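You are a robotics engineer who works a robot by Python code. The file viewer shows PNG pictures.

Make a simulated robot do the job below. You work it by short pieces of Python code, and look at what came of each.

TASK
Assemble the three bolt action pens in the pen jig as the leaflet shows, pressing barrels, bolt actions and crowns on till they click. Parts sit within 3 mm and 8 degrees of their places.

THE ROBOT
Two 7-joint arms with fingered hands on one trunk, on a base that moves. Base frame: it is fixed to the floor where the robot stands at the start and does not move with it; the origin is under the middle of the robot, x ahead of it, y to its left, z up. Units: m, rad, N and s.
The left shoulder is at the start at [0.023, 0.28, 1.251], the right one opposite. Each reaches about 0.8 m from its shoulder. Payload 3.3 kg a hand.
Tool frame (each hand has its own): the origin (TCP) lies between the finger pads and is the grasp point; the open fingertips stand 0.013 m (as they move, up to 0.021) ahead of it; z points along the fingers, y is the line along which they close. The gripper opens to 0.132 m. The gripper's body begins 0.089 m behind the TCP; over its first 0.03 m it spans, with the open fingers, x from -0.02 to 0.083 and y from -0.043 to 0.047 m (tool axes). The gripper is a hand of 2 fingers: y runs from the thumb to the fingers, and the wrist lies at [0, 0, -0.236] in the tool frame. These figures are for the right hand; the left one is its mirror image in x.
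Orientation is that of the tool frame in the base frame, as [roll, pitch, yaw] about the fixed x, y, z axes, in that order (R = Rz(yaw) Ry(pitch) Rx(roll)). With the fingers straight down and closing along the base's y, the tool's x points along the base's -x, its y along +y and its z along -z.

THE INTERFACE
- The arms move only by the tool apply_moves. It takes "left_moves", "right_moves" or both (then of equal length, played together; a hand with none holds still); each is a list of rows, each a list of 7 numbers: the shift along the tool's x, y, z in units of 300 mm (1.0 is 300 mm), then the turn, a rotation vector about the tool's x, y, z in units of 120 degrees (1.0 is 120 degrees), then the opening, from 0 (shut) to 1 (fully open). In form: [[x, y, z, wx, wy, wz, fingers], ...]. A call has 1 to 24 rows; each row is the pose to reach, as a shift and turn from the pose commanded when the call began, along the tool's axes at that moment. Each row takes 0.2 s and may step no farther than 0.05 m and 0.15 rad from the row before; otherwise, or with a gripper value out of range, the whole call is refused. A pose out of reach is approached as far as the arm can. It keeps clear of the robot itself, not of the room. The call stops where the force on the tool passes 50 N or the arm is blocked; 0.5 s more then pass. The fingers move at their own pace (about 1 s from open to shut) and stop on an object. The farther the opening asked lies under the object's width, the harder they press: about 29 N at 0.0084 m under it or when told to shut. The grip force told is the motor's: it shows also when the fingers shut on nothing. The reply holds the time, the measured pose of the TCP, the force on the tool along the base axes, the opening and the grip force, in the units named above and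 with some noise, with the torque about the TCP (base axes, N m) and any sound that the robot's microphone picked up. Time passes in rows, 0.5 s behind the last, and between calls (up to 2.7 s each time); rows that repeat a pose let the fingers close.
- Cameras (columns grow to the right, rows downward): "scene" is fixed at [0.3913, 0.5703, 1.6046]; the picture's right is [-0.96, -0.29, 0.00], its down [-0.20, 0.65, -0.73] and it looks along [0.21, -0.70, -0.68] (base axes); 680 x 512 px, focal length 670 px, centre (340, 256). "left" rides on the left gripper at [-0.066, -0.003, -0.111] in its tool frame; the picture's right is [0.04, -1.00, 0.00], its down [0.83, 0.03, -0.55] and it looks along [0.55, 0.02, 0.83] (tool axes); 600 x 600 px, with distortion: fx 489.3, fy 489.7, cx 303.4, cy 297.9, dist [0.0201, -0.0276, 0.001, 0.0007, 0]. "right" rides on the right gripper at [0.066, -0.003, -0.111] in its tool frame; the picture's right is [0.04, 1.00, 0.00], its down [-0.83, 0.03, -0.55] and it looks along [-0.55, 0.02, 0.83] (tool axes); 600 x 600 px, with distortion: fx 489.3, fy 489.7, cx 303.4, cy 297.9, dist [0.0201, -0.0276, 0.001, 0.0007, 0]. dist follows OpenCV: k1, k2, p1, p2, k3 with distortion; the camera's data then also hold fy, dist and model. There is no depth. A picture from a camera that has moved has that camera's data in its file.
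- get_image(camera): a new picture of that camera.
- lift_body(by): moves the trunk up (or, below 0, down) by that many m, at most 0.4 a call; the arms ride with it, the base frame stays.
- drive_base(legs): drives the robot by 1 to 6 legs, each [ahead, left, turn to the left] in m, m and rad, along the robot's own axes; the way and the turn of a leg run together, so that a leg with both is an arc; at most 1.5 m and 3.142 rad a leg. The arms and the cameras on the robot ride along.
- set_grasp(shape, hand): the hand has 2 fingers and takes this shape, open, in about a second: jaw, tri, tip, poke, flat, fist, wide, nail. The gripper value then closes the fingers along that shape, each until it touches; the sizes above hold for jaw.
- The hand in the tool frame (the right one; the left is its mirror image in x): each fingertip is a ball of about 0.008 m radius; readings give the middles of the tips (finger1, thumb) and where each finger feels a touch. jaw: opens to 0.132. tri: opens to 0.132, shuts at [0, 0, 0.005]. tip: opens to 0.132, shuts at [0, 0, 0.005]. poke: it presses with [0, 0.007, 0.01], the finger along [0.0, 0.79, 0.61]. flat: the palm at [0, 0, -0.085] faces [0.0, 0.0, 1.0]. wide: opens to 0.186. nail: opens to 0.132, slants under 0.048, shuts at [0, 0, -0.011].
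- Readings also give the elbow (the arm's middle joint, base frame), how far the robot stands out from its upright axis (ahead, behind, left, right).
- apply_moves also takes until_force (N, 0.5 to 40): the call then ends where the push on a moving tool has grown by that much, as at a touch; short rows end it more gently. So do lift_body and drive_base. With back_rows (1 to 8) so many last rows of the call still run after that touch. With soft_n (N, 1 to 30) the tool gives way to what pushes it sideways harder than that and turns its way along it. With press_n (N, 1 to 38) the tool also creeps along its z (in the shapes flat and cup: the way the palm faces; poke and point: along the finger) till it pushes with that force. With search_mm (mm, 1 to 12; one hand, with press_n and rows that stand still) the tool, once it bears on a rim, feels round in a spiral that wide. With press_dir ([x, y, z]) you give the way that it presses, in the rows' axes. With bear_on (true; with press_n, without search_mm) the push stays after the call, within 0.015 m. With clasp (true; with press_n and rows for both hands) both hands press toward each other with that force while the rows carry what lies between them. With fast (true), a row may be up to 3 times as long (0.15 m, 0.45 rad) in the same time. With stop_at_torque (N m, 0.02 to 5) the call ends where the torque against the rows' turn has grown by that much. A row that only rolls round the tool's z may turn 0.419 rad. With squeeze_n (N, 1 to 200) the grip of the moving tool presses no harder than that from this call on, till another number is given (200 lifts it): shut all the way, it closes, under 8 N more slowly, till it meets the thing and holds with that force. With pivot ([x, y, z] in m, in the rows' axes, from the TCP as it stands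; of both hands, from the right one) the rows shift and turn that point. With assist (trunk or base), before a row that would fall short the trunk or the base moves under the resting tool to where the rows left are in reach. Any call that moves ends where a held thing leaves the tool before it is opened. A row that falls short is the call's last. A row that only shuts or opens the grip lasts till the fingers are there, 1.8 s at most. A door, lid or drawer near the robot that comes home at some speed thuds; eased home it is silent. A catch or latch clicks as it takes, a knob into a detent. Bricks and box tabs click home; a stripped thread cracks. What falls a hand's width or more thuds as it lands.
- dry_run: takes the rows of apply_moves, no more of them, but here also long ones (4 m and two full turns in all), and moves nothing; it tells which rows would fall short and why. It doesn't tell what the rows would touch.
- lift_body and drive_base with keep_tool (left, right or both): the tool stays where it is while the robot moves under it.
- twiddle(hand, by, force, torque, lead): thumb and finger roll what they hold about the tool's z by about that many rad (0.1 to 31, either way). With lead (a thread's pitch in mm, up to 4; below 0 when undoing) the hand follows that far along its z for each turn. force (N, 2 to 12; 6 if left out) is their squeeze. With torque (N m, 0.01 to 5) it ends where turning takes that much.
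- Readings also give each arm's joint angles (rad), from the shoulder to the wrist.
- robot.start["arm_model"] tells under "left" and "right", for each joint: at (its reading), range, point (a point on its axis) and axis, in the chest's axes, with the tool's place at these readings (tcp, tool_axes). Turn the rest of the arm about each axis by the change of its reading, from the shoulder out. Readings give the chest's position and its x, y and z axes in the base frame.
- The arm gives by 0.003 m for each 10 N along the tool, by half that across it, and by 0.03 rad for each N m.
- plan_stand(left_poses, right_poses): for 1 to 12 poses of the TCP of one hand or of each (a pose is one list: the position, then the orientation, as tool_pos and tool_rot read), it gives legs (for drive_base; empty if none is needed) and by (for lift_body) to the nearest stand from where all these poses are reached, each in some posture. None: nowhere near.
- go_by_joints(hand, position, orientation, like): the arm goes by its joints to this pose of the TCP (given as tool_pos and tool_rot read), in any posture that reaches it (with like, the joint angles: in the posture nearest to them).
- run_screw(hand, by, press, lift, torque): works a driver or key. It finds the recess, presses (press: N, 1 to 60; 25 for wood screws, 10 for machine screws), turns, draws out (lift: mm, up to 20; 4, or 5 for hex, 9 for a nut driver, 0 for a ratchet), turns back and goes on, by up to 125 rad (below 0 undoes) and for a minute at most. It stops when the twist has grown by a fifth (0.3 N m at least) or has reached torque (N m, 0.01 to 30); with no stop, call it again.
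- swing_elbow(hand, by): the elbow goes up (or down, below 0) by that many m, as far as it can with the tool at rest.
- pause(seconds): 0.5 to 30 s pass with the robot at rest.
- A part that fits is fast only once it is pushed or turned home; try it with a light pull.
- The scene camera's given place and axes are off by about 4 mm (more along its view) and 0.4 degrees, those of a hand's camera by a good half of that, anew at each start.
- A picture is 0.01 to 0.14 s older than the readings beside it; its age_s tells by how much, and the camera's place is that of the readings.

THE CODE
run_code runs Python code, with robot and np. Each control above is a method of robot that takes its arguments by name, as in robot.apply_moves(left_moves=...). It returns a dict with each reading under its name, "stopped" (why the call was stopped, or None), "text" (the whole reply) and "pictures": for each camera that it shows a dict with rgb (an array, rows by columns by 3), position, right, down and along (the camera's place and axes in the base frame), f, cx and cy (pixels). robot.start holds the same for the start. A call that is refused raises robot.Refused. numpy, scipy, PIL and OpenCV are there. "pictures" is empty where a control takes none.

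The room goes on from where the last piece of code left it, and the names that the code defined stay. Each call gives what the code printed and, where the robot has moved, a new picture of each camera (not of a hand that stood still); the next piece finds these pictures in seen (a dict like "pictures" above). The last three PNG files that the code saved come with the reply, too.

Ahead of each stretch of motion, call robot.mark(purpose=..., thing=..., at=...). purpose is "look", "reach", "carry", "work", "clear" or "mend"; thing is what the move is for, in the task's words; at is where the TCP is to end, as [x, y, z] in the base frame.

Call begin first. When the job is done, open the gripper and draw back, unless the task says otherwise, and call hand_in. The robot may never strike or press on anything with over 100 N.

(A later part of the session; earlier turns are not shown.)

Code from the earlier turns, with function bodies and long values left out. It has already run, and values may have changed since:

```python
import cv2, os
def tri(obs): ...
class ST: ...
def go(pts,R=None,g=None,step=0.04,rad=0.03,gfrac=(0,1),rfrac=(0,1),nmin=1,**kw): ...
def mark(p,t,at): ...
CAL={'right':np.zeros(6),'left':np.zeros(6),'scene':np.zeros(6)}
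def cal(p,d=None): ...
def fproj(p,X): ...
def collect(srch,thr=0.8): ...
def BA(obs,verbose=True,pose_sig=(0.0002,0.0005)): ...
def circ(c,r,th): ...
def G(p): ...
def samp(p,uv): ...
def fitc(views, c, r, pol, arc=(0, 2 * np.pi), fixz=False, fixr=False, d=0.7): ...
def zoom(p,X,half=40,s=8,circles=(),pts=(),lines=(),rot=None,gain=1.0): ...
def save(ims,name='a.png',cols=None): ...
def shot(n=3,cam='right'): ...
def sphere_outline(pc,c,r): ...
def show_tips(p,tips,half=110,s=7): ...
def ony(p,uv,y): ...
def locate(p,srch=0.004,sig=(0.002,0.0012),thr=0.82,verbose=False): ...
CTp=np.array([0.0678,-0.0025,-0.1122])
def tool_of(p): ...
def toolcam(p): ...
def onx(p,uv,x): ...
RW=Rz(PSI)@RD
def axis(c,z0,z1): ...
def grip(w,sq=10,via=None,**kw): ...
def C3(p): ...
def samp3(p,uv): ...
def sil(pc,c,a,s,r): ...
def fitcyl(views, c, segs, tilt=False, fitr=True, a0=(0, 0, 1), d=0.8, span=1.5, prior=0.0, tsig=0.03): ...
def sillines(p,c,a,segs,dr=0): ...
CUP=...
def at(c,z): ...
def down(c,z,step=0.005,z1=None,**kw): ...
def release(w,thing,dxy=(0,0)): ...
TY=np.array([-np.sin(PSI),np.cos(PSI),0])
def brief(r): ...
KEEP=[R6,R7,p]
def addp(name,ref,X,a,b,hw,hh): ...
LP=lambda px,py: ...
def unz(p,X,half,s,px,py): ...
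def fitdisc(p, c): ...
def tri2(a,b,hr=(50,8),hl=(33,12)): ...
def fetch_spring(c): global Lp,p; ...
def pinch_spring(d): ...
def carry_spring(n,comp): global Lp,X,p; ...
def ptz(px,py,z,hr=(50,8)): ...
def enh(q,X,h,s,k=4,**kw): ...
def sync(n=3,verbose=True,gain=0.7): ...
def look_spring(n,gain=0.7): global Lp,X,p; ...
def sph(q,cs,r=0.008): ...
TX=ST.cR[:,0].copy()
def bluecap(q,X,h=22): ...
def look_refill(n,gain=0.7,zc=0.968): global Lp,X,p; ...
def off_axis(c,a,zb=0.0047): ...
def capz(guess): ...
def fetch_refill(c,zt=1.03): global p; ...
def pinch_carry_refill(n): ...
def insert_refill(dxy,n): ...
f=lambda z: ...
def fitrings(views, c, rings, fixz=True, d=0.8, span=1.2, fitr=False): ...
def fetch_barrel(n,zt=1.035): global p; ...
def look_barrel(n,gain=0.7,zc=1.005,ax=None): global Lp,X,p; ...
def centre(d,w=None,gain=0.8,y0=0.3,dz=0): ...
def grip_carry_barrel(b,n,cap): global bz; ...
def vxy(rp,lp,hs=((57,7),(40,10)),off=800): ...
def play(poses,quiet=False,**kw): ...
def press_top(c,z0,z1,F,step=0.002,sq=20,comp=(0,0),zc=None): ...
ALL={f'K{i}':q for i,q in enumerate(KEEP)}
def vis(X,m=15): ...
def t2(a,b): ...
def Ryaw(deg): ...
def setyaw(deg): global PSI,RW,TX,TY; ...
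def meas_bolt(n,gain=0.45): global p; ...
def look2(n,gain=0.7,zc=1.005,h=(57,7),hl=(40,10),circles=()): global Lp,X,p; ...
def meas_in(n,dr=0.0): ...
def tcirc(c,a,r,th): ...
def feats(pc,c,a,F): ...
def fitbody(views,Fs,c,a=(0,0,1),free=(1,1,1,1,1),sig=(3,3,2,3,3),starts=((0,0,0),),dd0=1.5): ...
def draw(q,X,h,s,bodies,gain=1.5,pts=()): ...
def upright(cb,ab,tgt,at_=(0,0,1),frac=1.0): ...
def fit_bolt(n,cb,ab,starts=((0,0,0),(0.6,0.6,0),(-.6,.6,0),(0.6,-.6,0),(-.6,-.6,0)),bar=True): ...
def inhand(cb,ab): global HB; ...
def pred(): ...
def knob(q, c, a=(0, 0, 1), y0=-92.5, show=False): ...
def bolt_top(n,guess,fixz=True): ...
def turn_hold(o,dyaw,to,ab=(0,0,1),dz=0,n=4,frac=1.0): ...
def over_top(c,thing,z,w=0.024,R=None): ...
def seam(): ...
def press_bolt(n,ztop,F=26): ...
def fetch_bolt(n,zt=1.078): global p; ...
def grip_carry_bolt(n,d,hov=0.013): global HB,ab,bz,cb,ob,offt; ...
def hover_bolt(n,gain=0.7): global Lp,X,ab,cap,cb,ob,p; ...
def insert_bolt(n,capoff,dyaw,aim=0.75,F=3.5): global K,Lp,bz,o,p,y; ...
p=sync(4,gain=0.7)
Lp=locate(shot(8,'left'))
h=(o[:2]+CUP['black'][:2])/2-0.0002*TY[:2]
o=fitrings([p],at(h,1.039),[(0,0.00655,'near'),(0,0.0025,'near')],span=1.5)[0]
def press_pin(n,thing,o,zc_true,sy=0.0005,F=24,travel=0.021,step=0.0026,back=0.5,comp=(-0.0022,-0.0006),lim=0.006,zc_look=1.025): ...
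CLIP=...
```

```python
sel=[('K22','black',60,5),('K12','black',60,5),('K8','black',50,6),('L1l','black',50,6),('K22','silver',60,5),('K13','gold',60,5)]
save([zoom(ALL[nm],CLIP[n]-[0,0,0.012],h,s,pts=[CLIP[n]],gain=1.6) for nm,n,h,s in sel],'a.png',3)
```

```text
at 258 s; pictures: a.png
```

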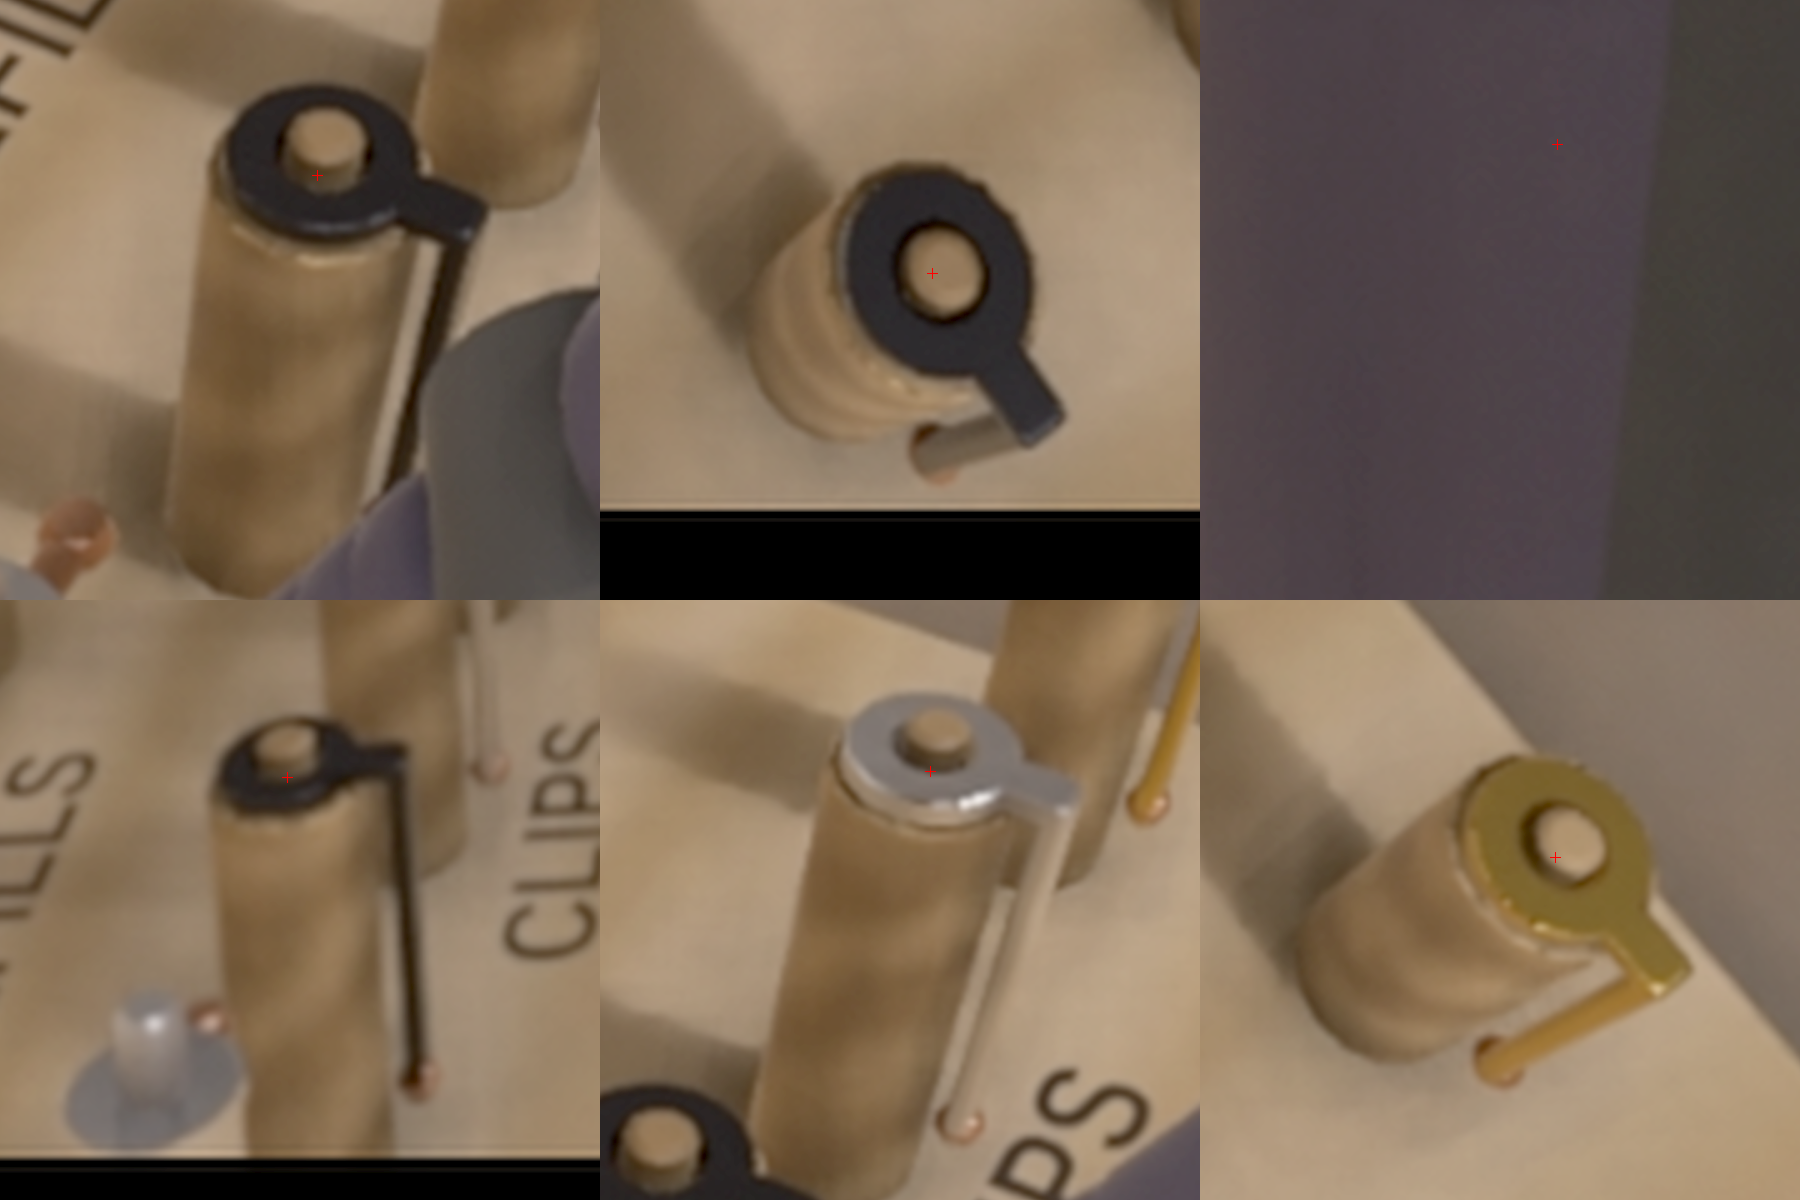

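```python
X0=CLIP['black']-[0,0,0.012]
def tq(obs,X0): return tri([(cal(ALL[nm]),unz(ALL[nm],X0,h,s,*px)) for nm,h,s,px in obs])
print('pin top',tq([('K22',60,5,(326,137)),('K12',60,5,(346,270)),('L1l',50,6,(285,141))],X0))
print('tab end',tq([('K22',60,5,(478,218)),('K12',60,5,(445,428))],X0))
print('ball',tq([('K12',60,5,(337,455)),('L1l',50,6,(420,478))],X0))
vs=[ALL[k] for k in ('K22','K12','K21','K25')]
o=fitrings(vs,np.array([0.5385,-0.088,0.932]),[(0,0.0062,'far'),(0,0.003,'all')],fixz=False,fitr=True,span=0.6); print(o)
cb_=o[0]
oc=fitcyl([ALL['K22'],ALL['K21'],ALL['K25'],ALL['L1l']],at(cb_,0.8905),[(0.008,0.036,0.007,0.007)],span=0.5); print(oc)
save([zoom(ALL[k],cb_,30,14,circles=[(cb_,o[1][0]),(cb_,o[1][1]),(at(oc[0],0.930),0.007+oc[2])],gain=1.8) for k in ('K22','K25')]+[zoom(ALL[k],cb_,30,14,gain=1.8) for k in ('K22','K12')],'a.png',2)
```

```text
pin top (array([ 0.5388, -0.088 ,  0.9337]), [1.931432585623338e-05, 8.327537976736314e-05, 8.222228058487622e-05])
tab end (array([ 0.5282, -0.0878,  0.9321]), [8.560926983413554e-05, 8.560926983443947e-05])
ball (array([ 0.5287, -0.0879,  0.8984]), [9.226839414346505e-07, 9.226839414596009e-07])
(array([ 0.5388, -0.0882,  0.9333]), [np.float64(0.0054619561033096885), np.float64(0.002332768643505969)], np.float64(10.562919105232528))
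(array([ 0.5392, -0.0892,  0.8905]), array([0., 0., 1.]), np.float64(0.00030193915786240613), np.float64(5.498494845949271))
at 258 s; pictures: a.png
```

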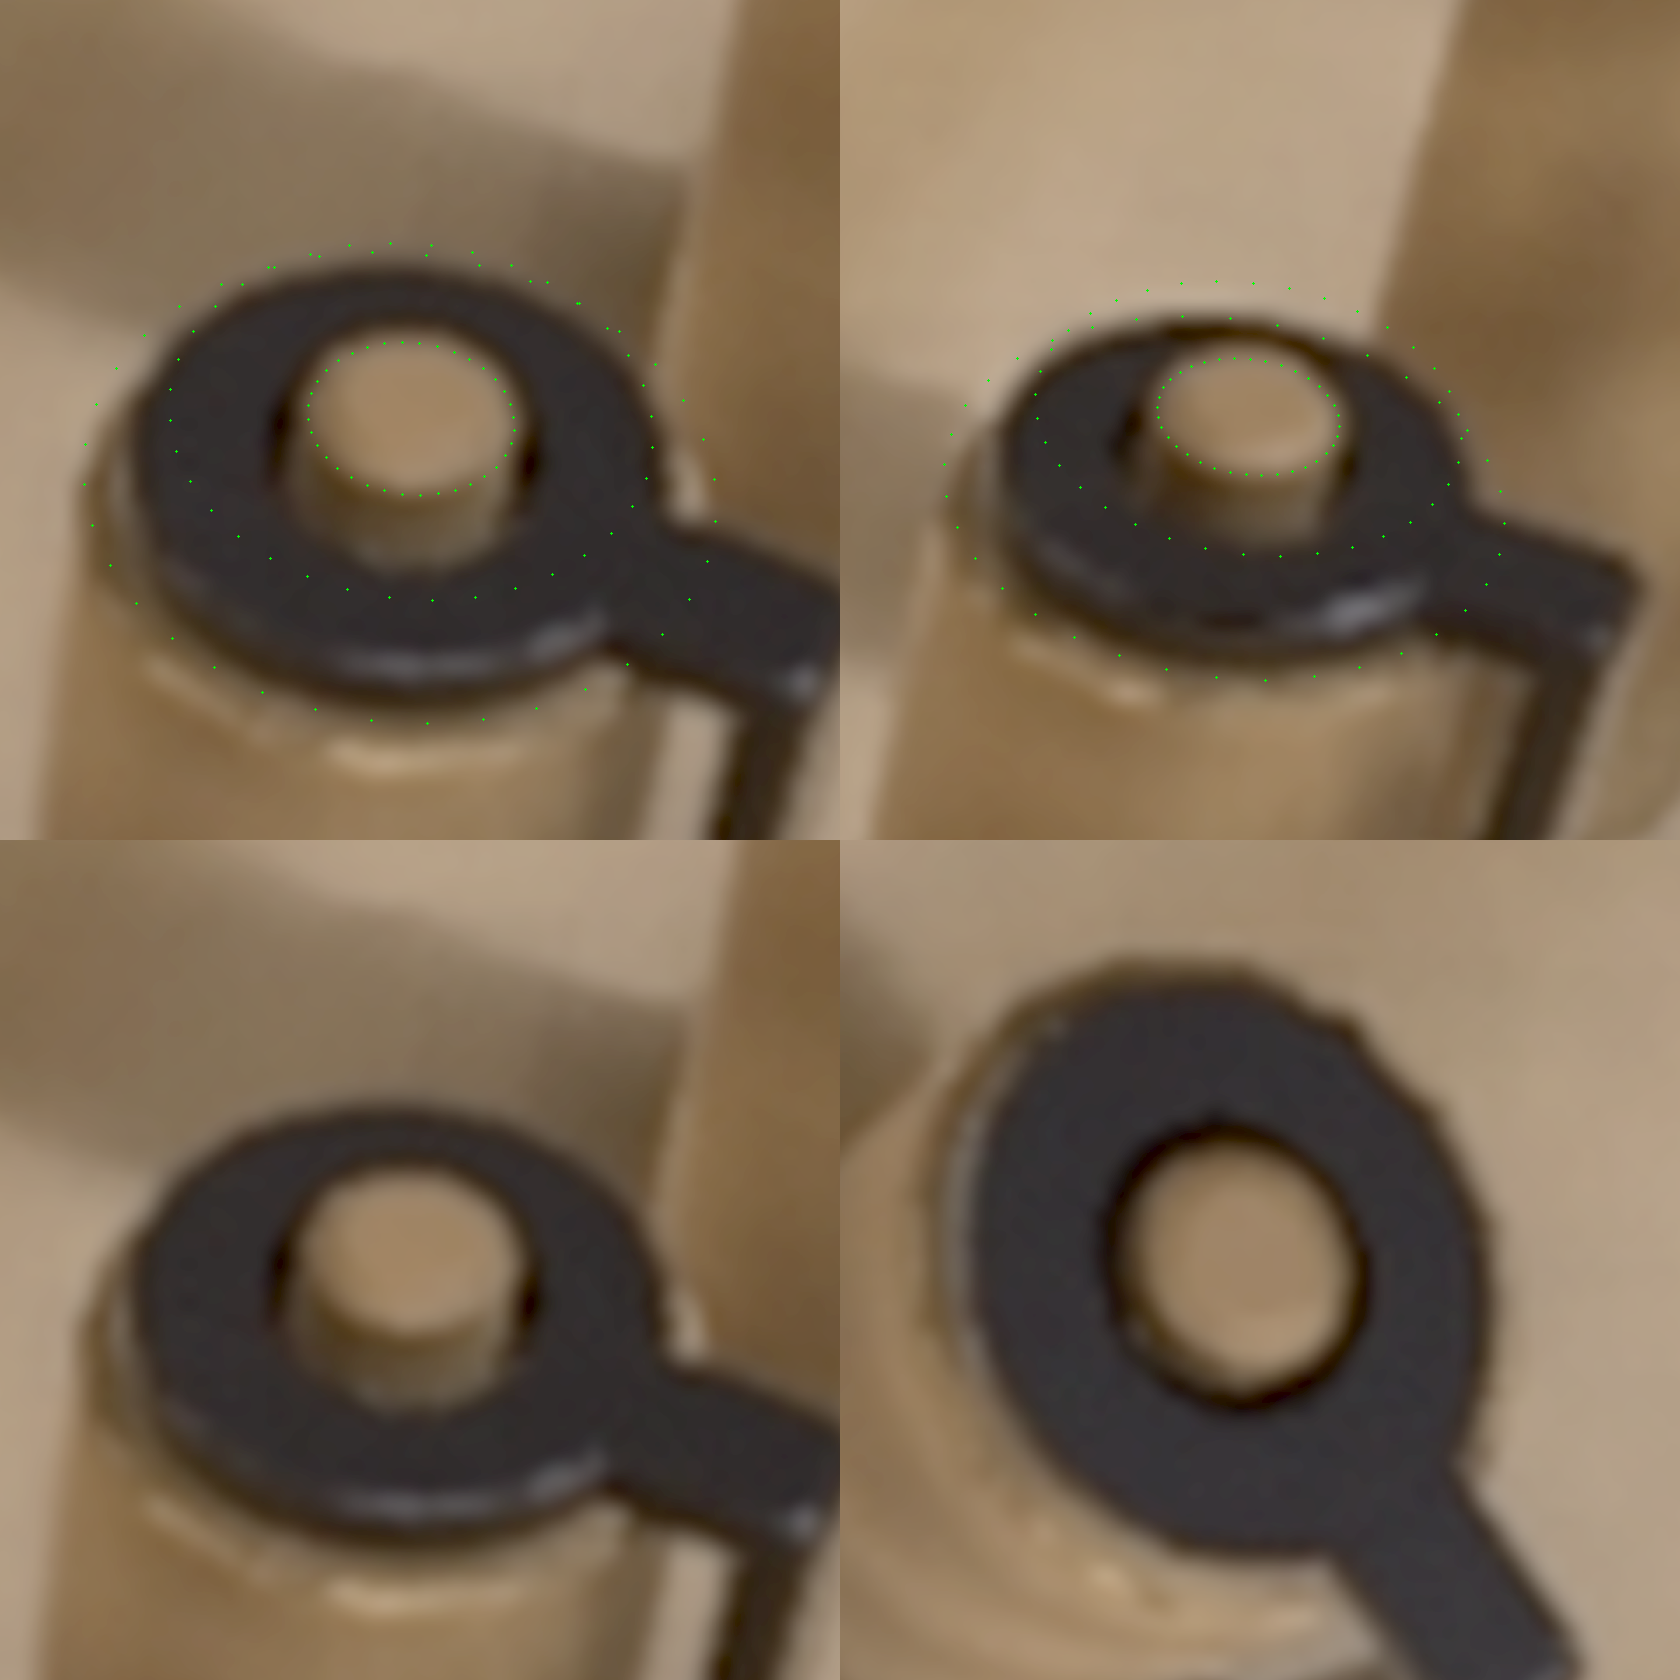

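```python
print(CAL, CTp)
rd=[robot.get_image(camera='right') for _ in range(3)]
print([ (r.get('right_fingertips'),r.get('right_touch')) for r in rd])
p=sync(6,gain=0); Lp=locate(shot(14,'left'))
Rt=tool_of(p)[1]; tips=[ST.tp+Rt@np.array(f) for f in ST.r['right_fingertips']]; print(tips)
def drawsph(q,X,h,s,cs,r=0.008,gain=1.5,**kw):
    im=np.ascontiguousarray(zoom(q,X,h,s,gain=gain,**kw)); pc=cal(q); u=fproj(pc,np.array(X,float)); o=np.round(u)-h
    for c in cs:
        v=pc['position']-c; v/=np.linalg.norm(v)
        e1=np.cross(v,[0,0,1.]); e1/=np.linalg.norm(e1); e2=np.cross(v,e1); th=np.linspace(0,2*np.pi,48)[:,None]
        for w in (fproj(pc,c+r*(np.cos(th)*e1+np.sin(th)*e2))-o)*s+(s-1)/2:
            if q['cam']!='scene': w=2*h*s-1-w
            cv2.circle(im,(int(round(w[0])),int(round(w[1]))),1,(0,255,0),-1)
    return im
Xm=(tips[0]+tips[1])/2
save([drawsph(p,Xm,70,6,tips),drawsph(Lp,Xm,26,16,tips,pts=[at(CUP['black']+[0,0.004,0],z) for z in (1.0385,1.0454,1.0205)])])
```

```text
{'right': array([-0.0007,  0.0006, -0.0011, -0.0035, -0.0002,  0.0013]), 'left': array([-0.0002, -0.0014, -0.0001,  0.0003, -0.0001,  0.0008]), 'scene': array([-0.0025, -0.0001,  0.0001, -0.0016,  0.0095, -0.0015])} [ 0.0678 -0.0025 -0.1122]
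[(None, None), (None, None), (None, None)]
 true tcp [ 0.7073 -0.0813  1.0511] vs cmd mm [0.43 0.04 1.41] rot err [ 7.5 -5.9 -0.7] nf 11
[array([ 0.7123, -0.0794,  1.0473]), array([ 0.7047, -0.0822,  1.0472])]
at 258 s; pictures: a.png
```

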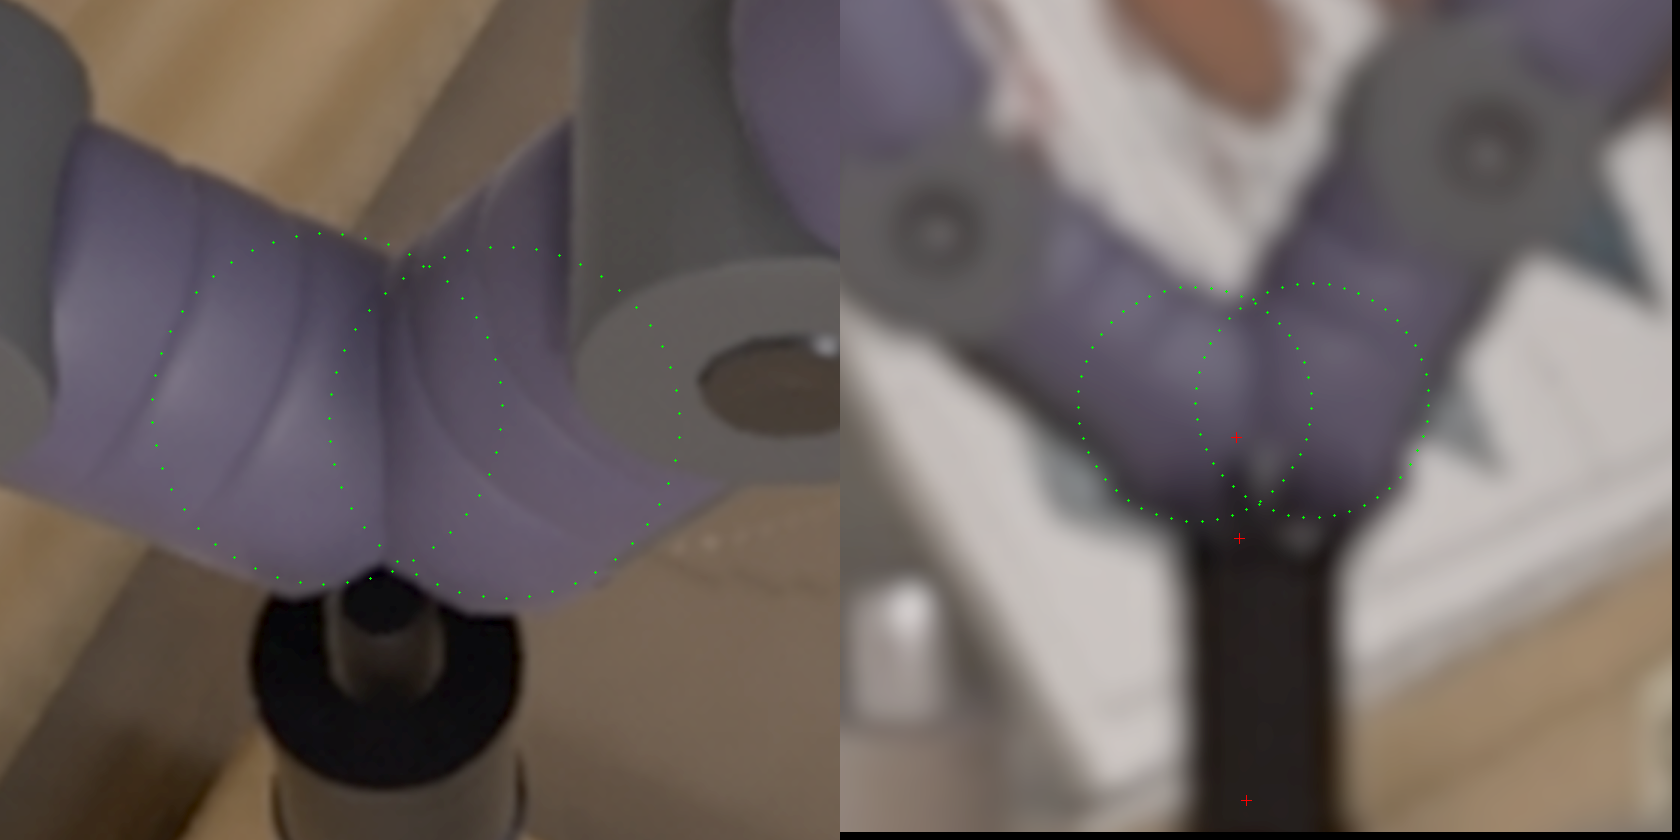

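```python
RC=[(0,0.00605,'far'),(0.0016,0.00235,'all'),(-0.001,0.00605,'near')]
CLIP['black']=np.array([0.5388,-0.0881,0.9319])
for n,g_,ks in (('silver',(0.5382,-0.134),('K22','K13','K12')),('gold',(0.5377,-0.180),('K13','K14','K22'))):
    o=fitrings([ALL[k] for k in ks],at(g_,0.9319),RC[:2],span=0.5); print(n,o); CLIP[n]=o[0]
def tabyaw(q,c,y0=179,a=(0,0,1)):
    pc=cal(q); best=[]; a=np.array(a,float)
    for y in np.arange(y0-25,y0+25,0.25):
        e=np.array([np.cos(np.radians(y)),np.sin(np.radians(y)),0]); e-=a*(e@a); f=np.cross(a,e); t=0
        for P_,D_ in ((np.array([c+e*s+f*0.0018-a*0.0005 for s in np.linspace(.007,.0102,8)]),f),(np.array([c+e*s-f*0.0018-a*0.0005 for s in np.linspace(.007,.0102,8)]),f)):
            t+=np.sqrt(np.linalg.norm(samp3(q,fproj(pc,P_+D_*0.0003))-samp3(q,fproj(pc,P_-D_*0.0003)),axis=1)+1).mean()
        best.append((t,y,c+e*0.0106))
    b=max(best,key=lambda t:t[0]); return b[1],b[2]
XB=-0.0006
def meas_clip(n,gain=0.45):
    global p
    p=sync(4,gain=gain); c=fitrings([p],CLIP[n],RC[:2],span=0.6)[0]; y,T_=tabyaw(p,c)
    d=ST.cR.T@(c-ST.tp)*1e3; print(c,'in tool',d.round(2),'tab',y)
    save([zoom(p,c,70,6,pts=[ST.tp-[0,0,.0055],T_],circles=[(c,.00605),(c+[0,0,.0016],.00235)],gain=1.5)],'b.png')
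    return c,d
def fetch_clip(n,zt=1.078):
    setyaw(-35); c=CLIP[n]; mark('reach',n+' clip',at(c,0.9375))
    h=c-0.0004*TY-XB*TX
    go([at(ST.cp,zt),at(h,1.01),at(h,0.958)],g=0.021/0.132,R=RW,rad=0.025,nmin=10,rfrac=(0.15,0.9))
    c,d=meas_clip(n,0.7); KEEP.append(p); CLIP[n]=c; h=c-0.0004*TY-XB*TX
    go([at(h,0.95),at(h,0.9375)],nmin=4)
    c,d=meas_clip(n); KEEP.append(p)
    return c,d
c,d=fetch_clip('black')
```

```text
silver (array([ 0.5383, -0.1341,  0.9319]), [0.00605, 0.00235], np.float64(8.44584903911493))
gold (array([ 0.5378, -0.1801,  0.9319]), [0.00605, 0.00235], np.float64(10.218444895119168))
t 261.2 pos [ 0.5362 -0.0882  0.9575] F [0.5, -0.2, 0.6] T [0.01, 0.01, -0.02] w 0.0212 gf 0.0 stop None fingertips: [[0.0001, 0.0192, 0.0055], [-0.001, -0.0188, 0.0042]]
 true tcp [ 0.5366 -0.0873  0.957 ] vs cmd mm [-1.46  0.82 -1.04] rot err [ 4.3  3.2 -0.2] nf 9
[ 0.539  -0.0881  0.9319] in tool [-2.42  0.64 25.06] tab 179.0
t 262.4 pos [ 0.5352 -0.0881  0.9385] F [0.5, -0.8, -0.3] T [-0.01, -0.03, 0.0] w 0.0212 gf 0.1 stop None fingertips: [[0.0001, 0.0192, 0.0055], [-0.001, -0.0188, 0.0042]]
 true tcp [ 0.5372 -0.088   0.9388] vs cmd mm [-1.07  0.07  1.26] rot err [ 4.3  5.  -0.2] nf 8
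[ 0.5391 -0.0881  0.9319] in tool [-1.57  1.02  6.86] tab 179.0
at 262 s; pictures: scene, right, b.png
```

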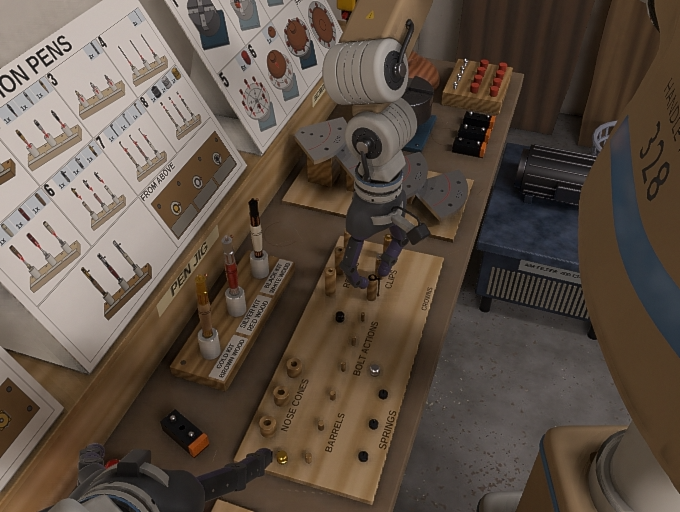

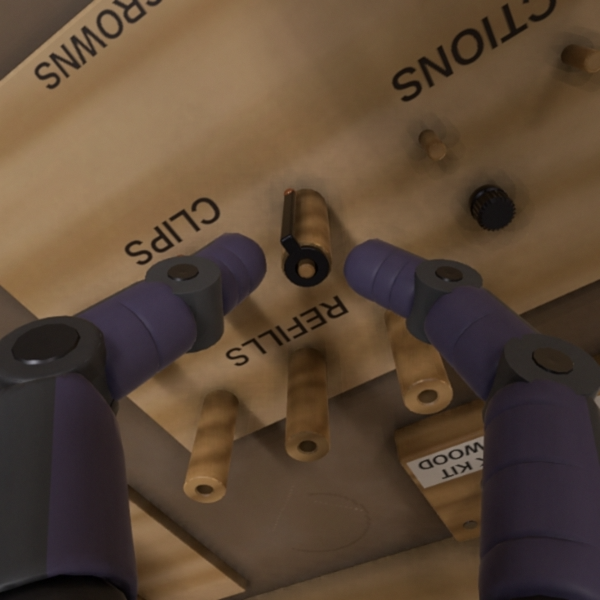

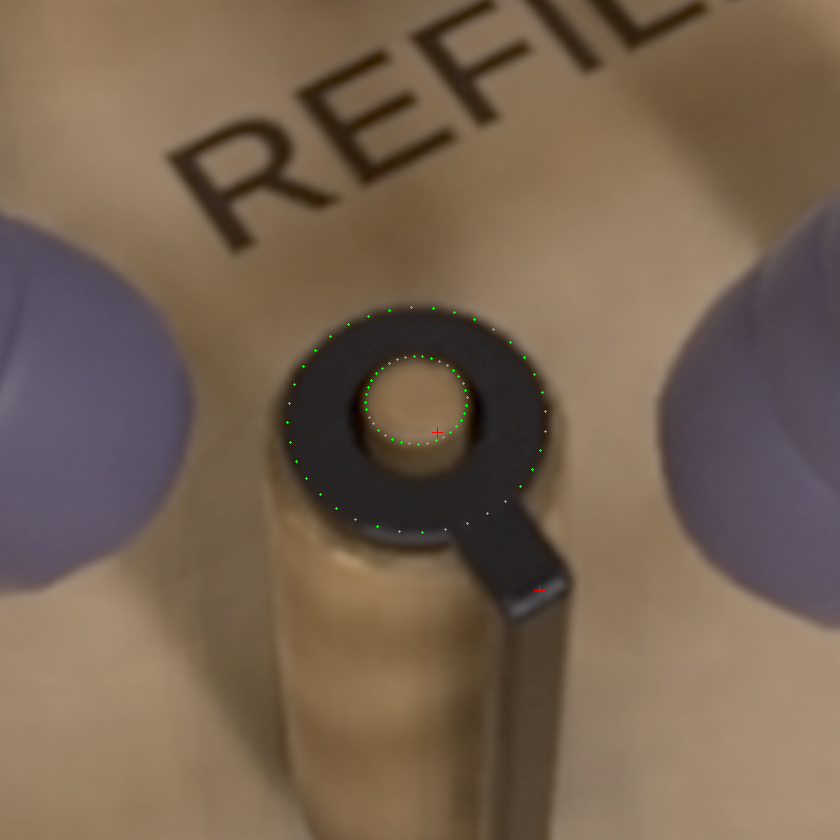

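```python
def pinch_clip(n,d,sq=5):
    e=np.array([d[0]-XB*1e3,d[1]-0.5,d[2]-5.6])*1e-3
    c=ST.cp+0.8*(ST.cR@e)*(1 if np.linalg.norm(e)>0.0006 else 0)
    r=play([(c,ST.cR,0.021/0.132),(c,ST.cR,0.0)],squeeze_n=sq)
    return meas_clip(n,0.0)
c,d=pinch_clip('black',d)
Lp=locate(shot(10,'left'))
Rt=tool_of(p)[1]; tips=[ST.tp+Rt@np.array(f) for f in ST.r['right_fingertips']]; print(tips)
save([drawsph(p,c,70,6,tips),drawsph(Lp,c,26,16,tips,pts=[c])])
```

```text
t 263.9 pos [ 0.538  -0.0904  0.9386] F [0.4, -0.7, 4.0] T [0.0, -0.01, 0.04] w 0.0102 gf 4.5 stop None fingertips: [[0.0, 0.0111, 0.0042], [-0.0003, -0.0112, 0.0038]] | touch: [[-0.001, 0.0057, 0.0075], [0.0001, -0.0062, 0.008]]
 true tcp [ 0.5383 -0.0884  0.939 ] vs cmd mm [-0.34 -0.19  1.94] rot err [ 2.2  2.7 -0.9] nf 6
[ 0.5388 -0.0881  0.9319] in tool [-0.26  0.5   7.1 ] tab 171.25
[array([ 0.5447, -0.0793,  0.9348]), array([ 0.5321, -0.0977,  0.9352])]
at 264 s; pictures: scene, right, b.png, a.png
```

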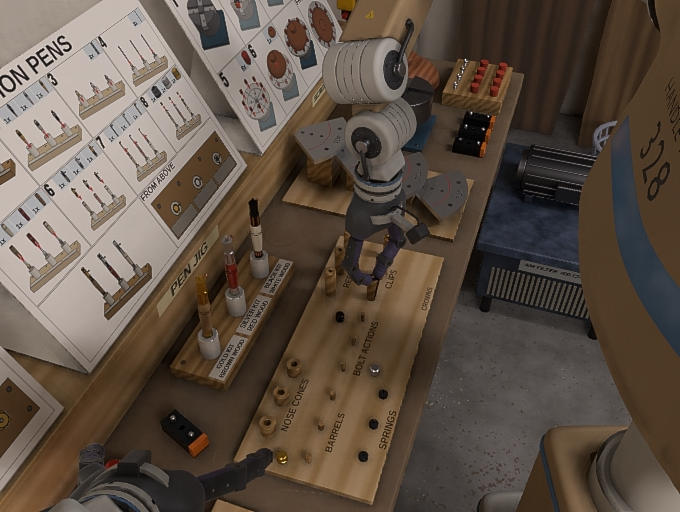

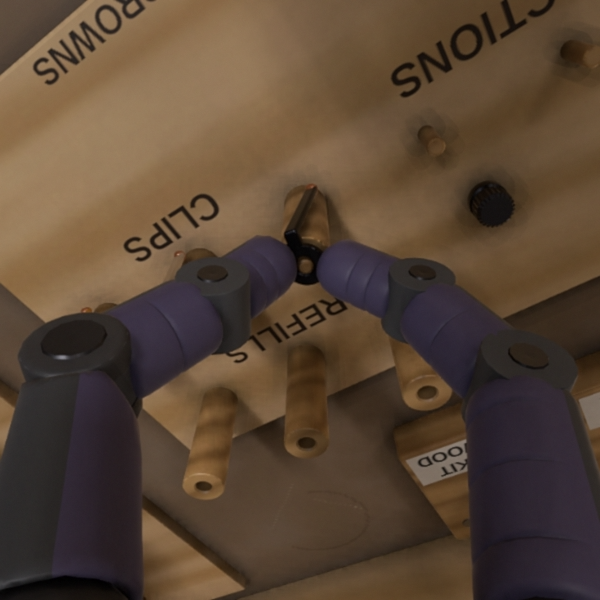

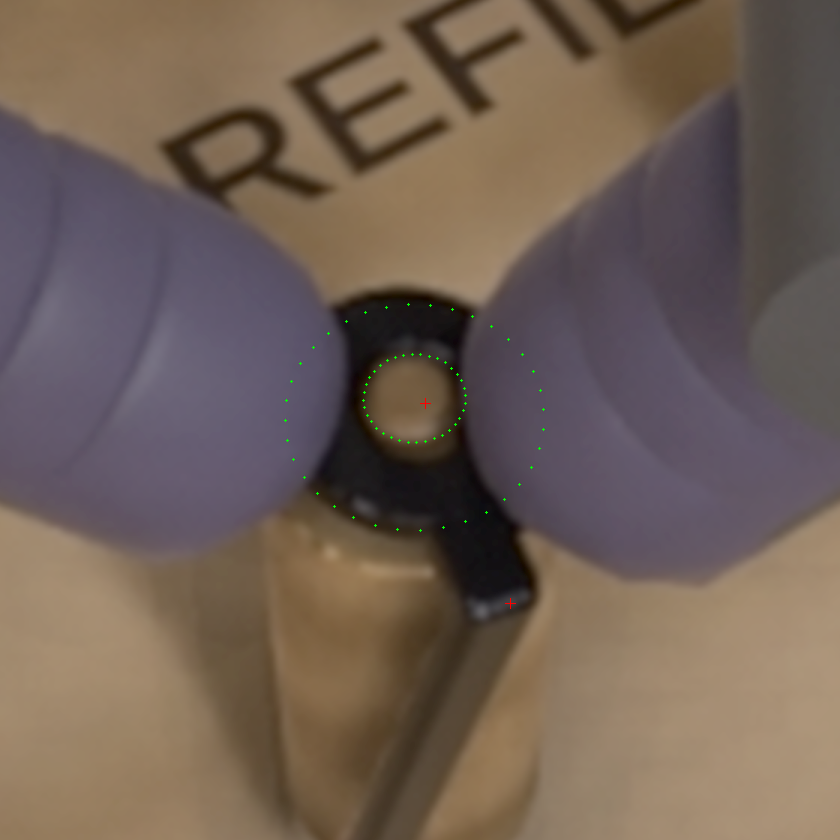

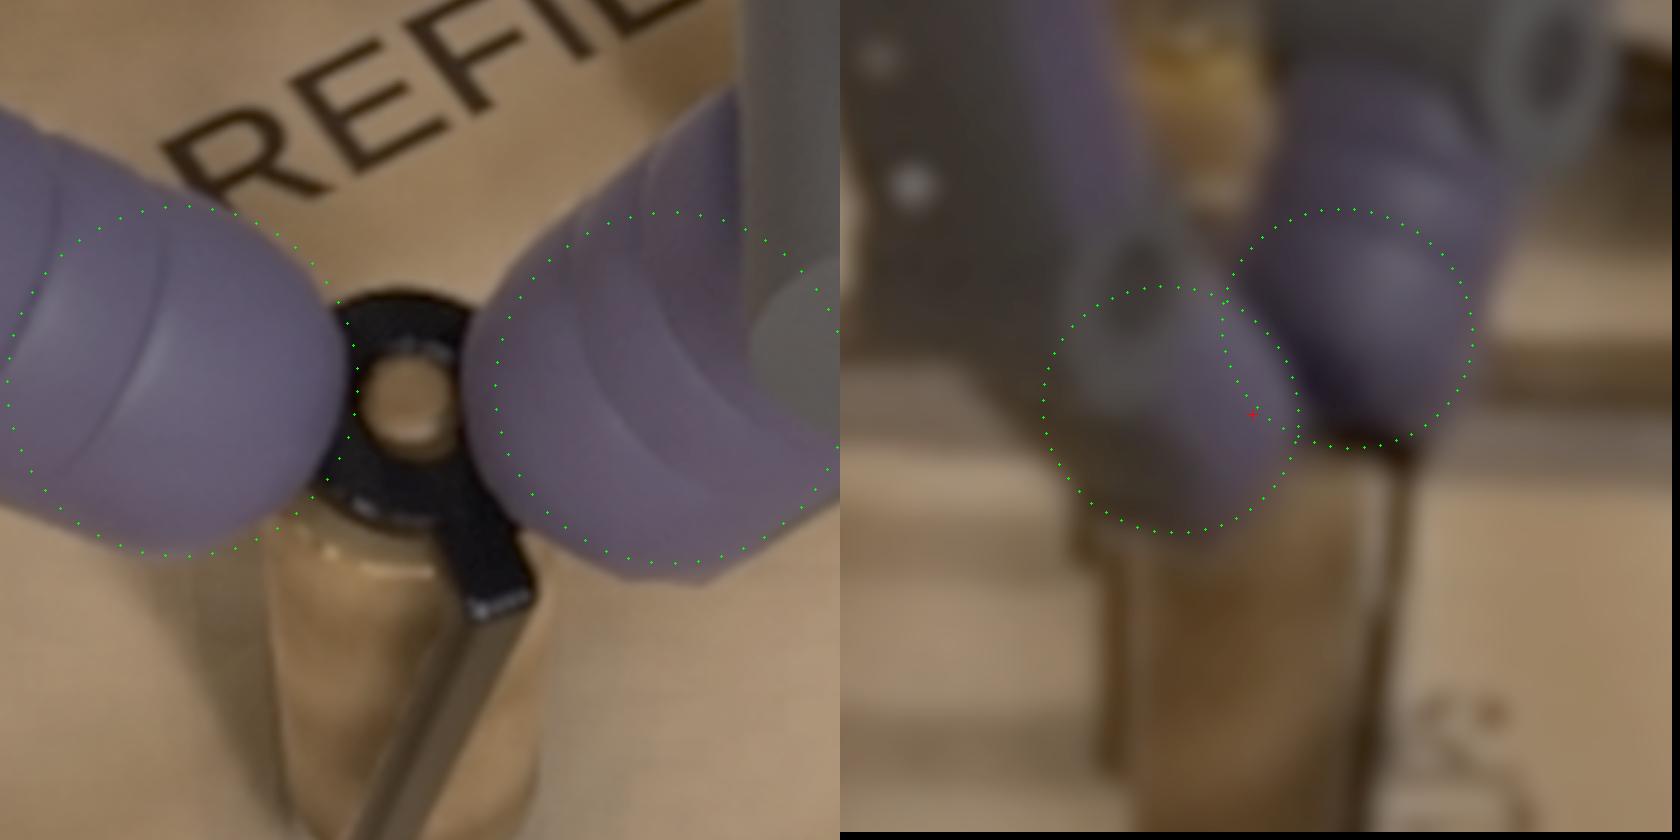

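```python
mark('mend','black clip',at(ST.cp,0.9355))
g=0.021/0.132; c0=ST.cp.copy()
r=play([(c0,ST.cR,g),(c0-[0,0,0.001],ST.cR,g),(c0-[0,0,0.002],ST.cR,g)])
c,d=meas_clip('black')
```

```text
t 265.4 pos [ 0.5362 -0.0881  0.9348] F [0.0, -0.1, 0.1] T [-0.02, 0.01, 0.0] w 0.0214 gf 0.1 stop None fingertips: [[-0.0001, 0.019, 0.0061], [0.0004, -0.0189, 0.0043]]
 true tcp [ 0.5384 -0.0884  0.9349] vs cmd mm [-0.29 -0.25 -0.17] rot err [3.6 3.4 0. ] nf 7
[ 0.539  -0.0881  0.9319] in tool [-0.32  0.62  2.99] tab 171.0
at 265 s; pictures: scene, right, b.png
```

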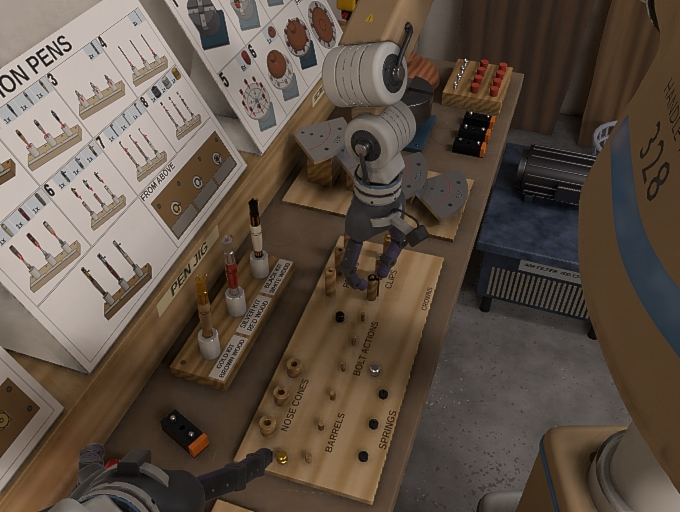

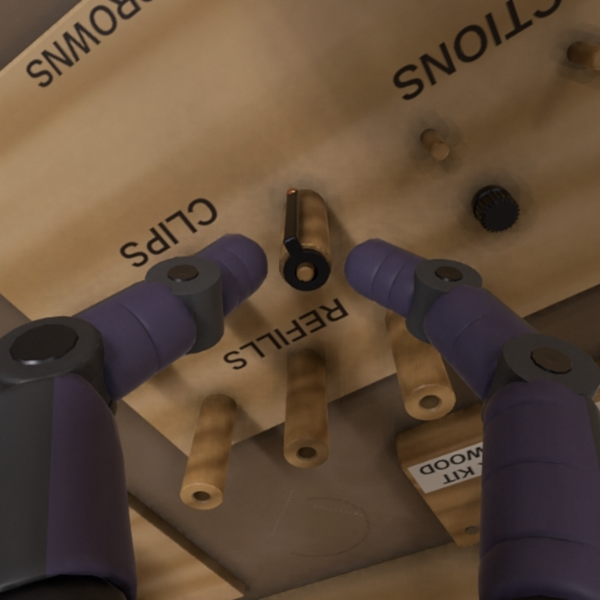

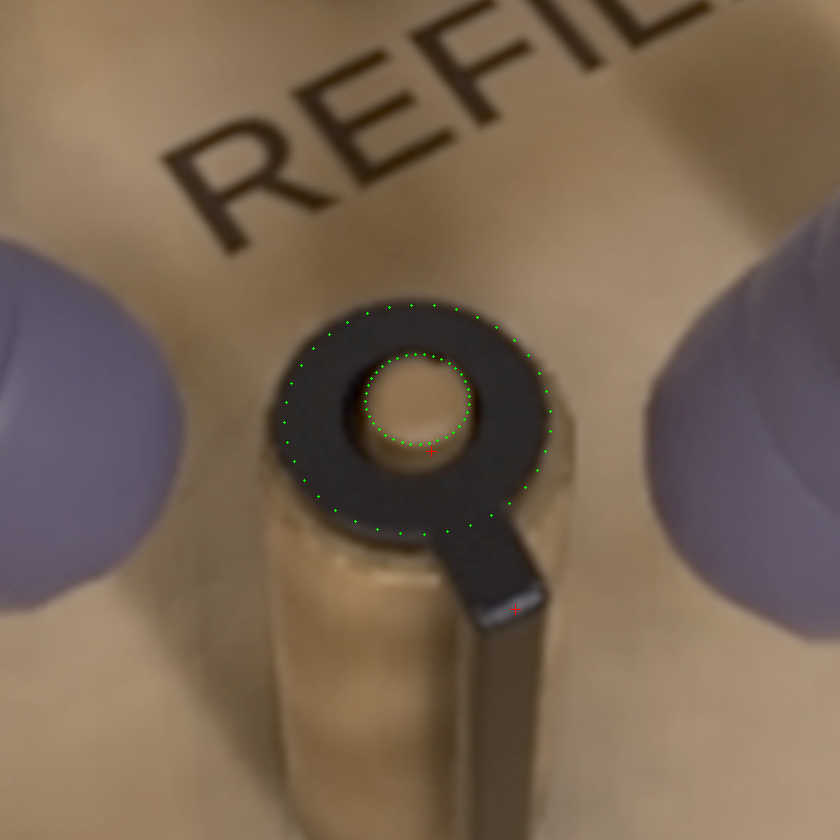

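```python
mark('reach','black clip',ST.cp)
r=play([(ST.cp,ST.cR,0.0)],squeeze_n=5)
c,d=meas_clip('black',0.0)
```

```text
t 266.4 pos [ 0.5363 -0.088   0.9345] F [-0.8, 0.1, 0.8] T [0.02, -0.02, 0.02] w 0.01 gf 5.1 stop None mean force: [-0.02, -0.17, 0.29] | fingertips: [[-0.0002, 0.0129, 0.0062], [-0.0002, -0.0134, 0.0056]] | touch: [[-0.0002, 0.0066, 0.0061], [0.0003, -0.0085, 0.0054]]
 true tcp [ 0.5384 -0.0883  0.9344] vs cmd mm [-0.12 -0.05 -0.53] rot err [4.  3.4 0. ] nf 7
[ 0.539  -0.0882  0.9319] in tool [-0.39  0.5   2.55] tab 170.75
at 266 s; pictures: scene, right, b.png
```

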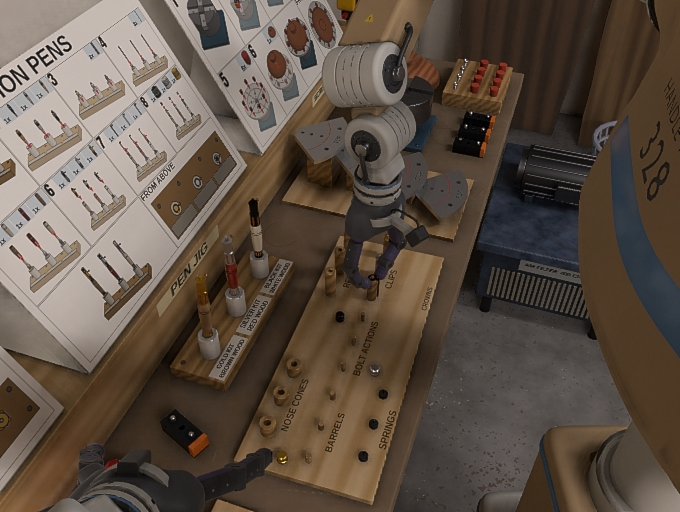

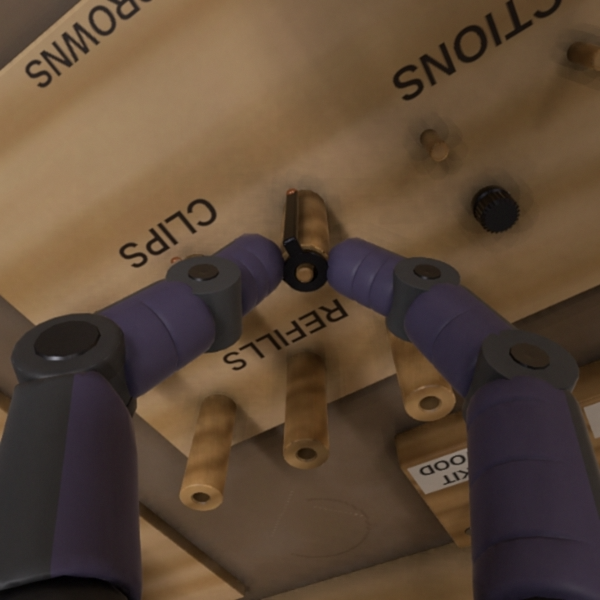

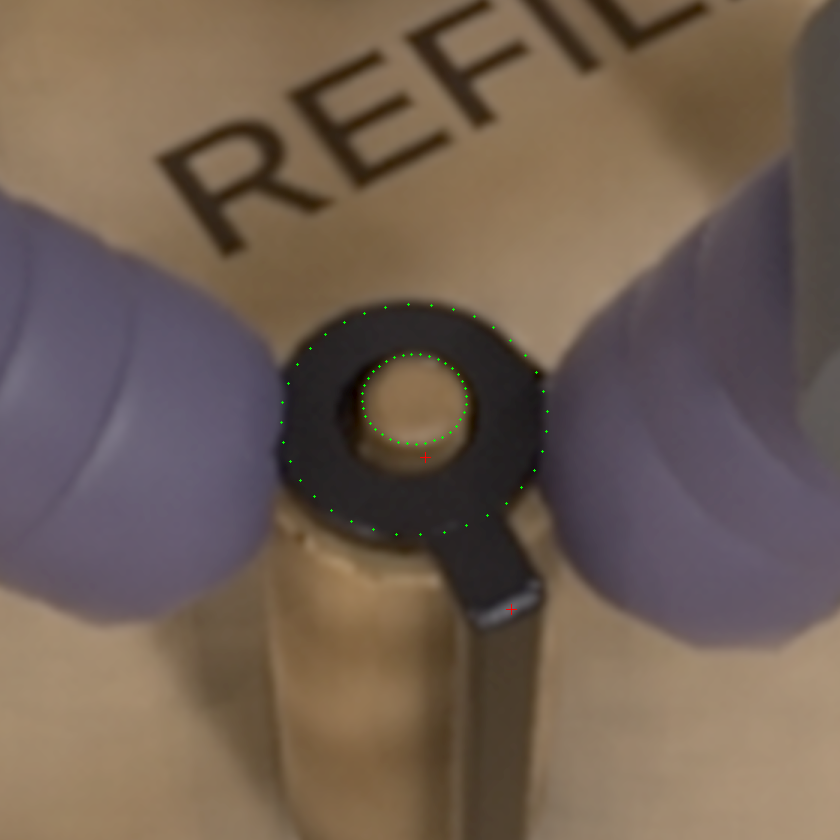

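```python
def look_clip(n,gain=0.0):
    global p,Lp
    p=sync(4,gain=gain); Lp=locate(shot(10,'left'))
    Rt=tool_of(p)[1]; tips=[ST.tp+Rt@np.array(f)-[0,0,0.0006] for f in ST.r['right_fingertips']]; Xm=(tips[0]+tips[1])/2; print('tips z',[round(t[2],4) for t in tips])
    save([zoom(p,Xm-[0,0,0.008],70,6,gain=1.6),zoom(Lp,Xm-[0,0,0.012],26,16,gain=1.6)])
c0=ST.cp.copy(); mark('carry','black clip',at(CUP['black'],1.046))
r=play([(c0+[0,0,z],ST.cR,0) for z in np.r_[0.001,0.002,np.arange(0.0026,0.0063,0.0005)]])
look_clip('black')
```

```text
t 268.6 pos [ 0.5381 -0.0889  0.9399] F [0.6, 2.9, -1.6] T [0.02, 0.01, 0.03] w 0.0068 gf 5.1 stop None fingertips: [[-0.0004, 0.008, 0.0048], [0.0006, -0.008, 0.0032]] | touch: [[0.0002, 0.0041, 0.0111], [0.0004, -0.0077, 0.012]]
 true tcp [ 0.5392 -0.0872  0.9413] vs cmd mm [0.68 1.12 0.17] rot err [3.  3.6 0.3] nf 5
tips z [np.float64(0.9359), np.float64(0.9375)]
at 269 s; pictures: scene, right, a.png
```

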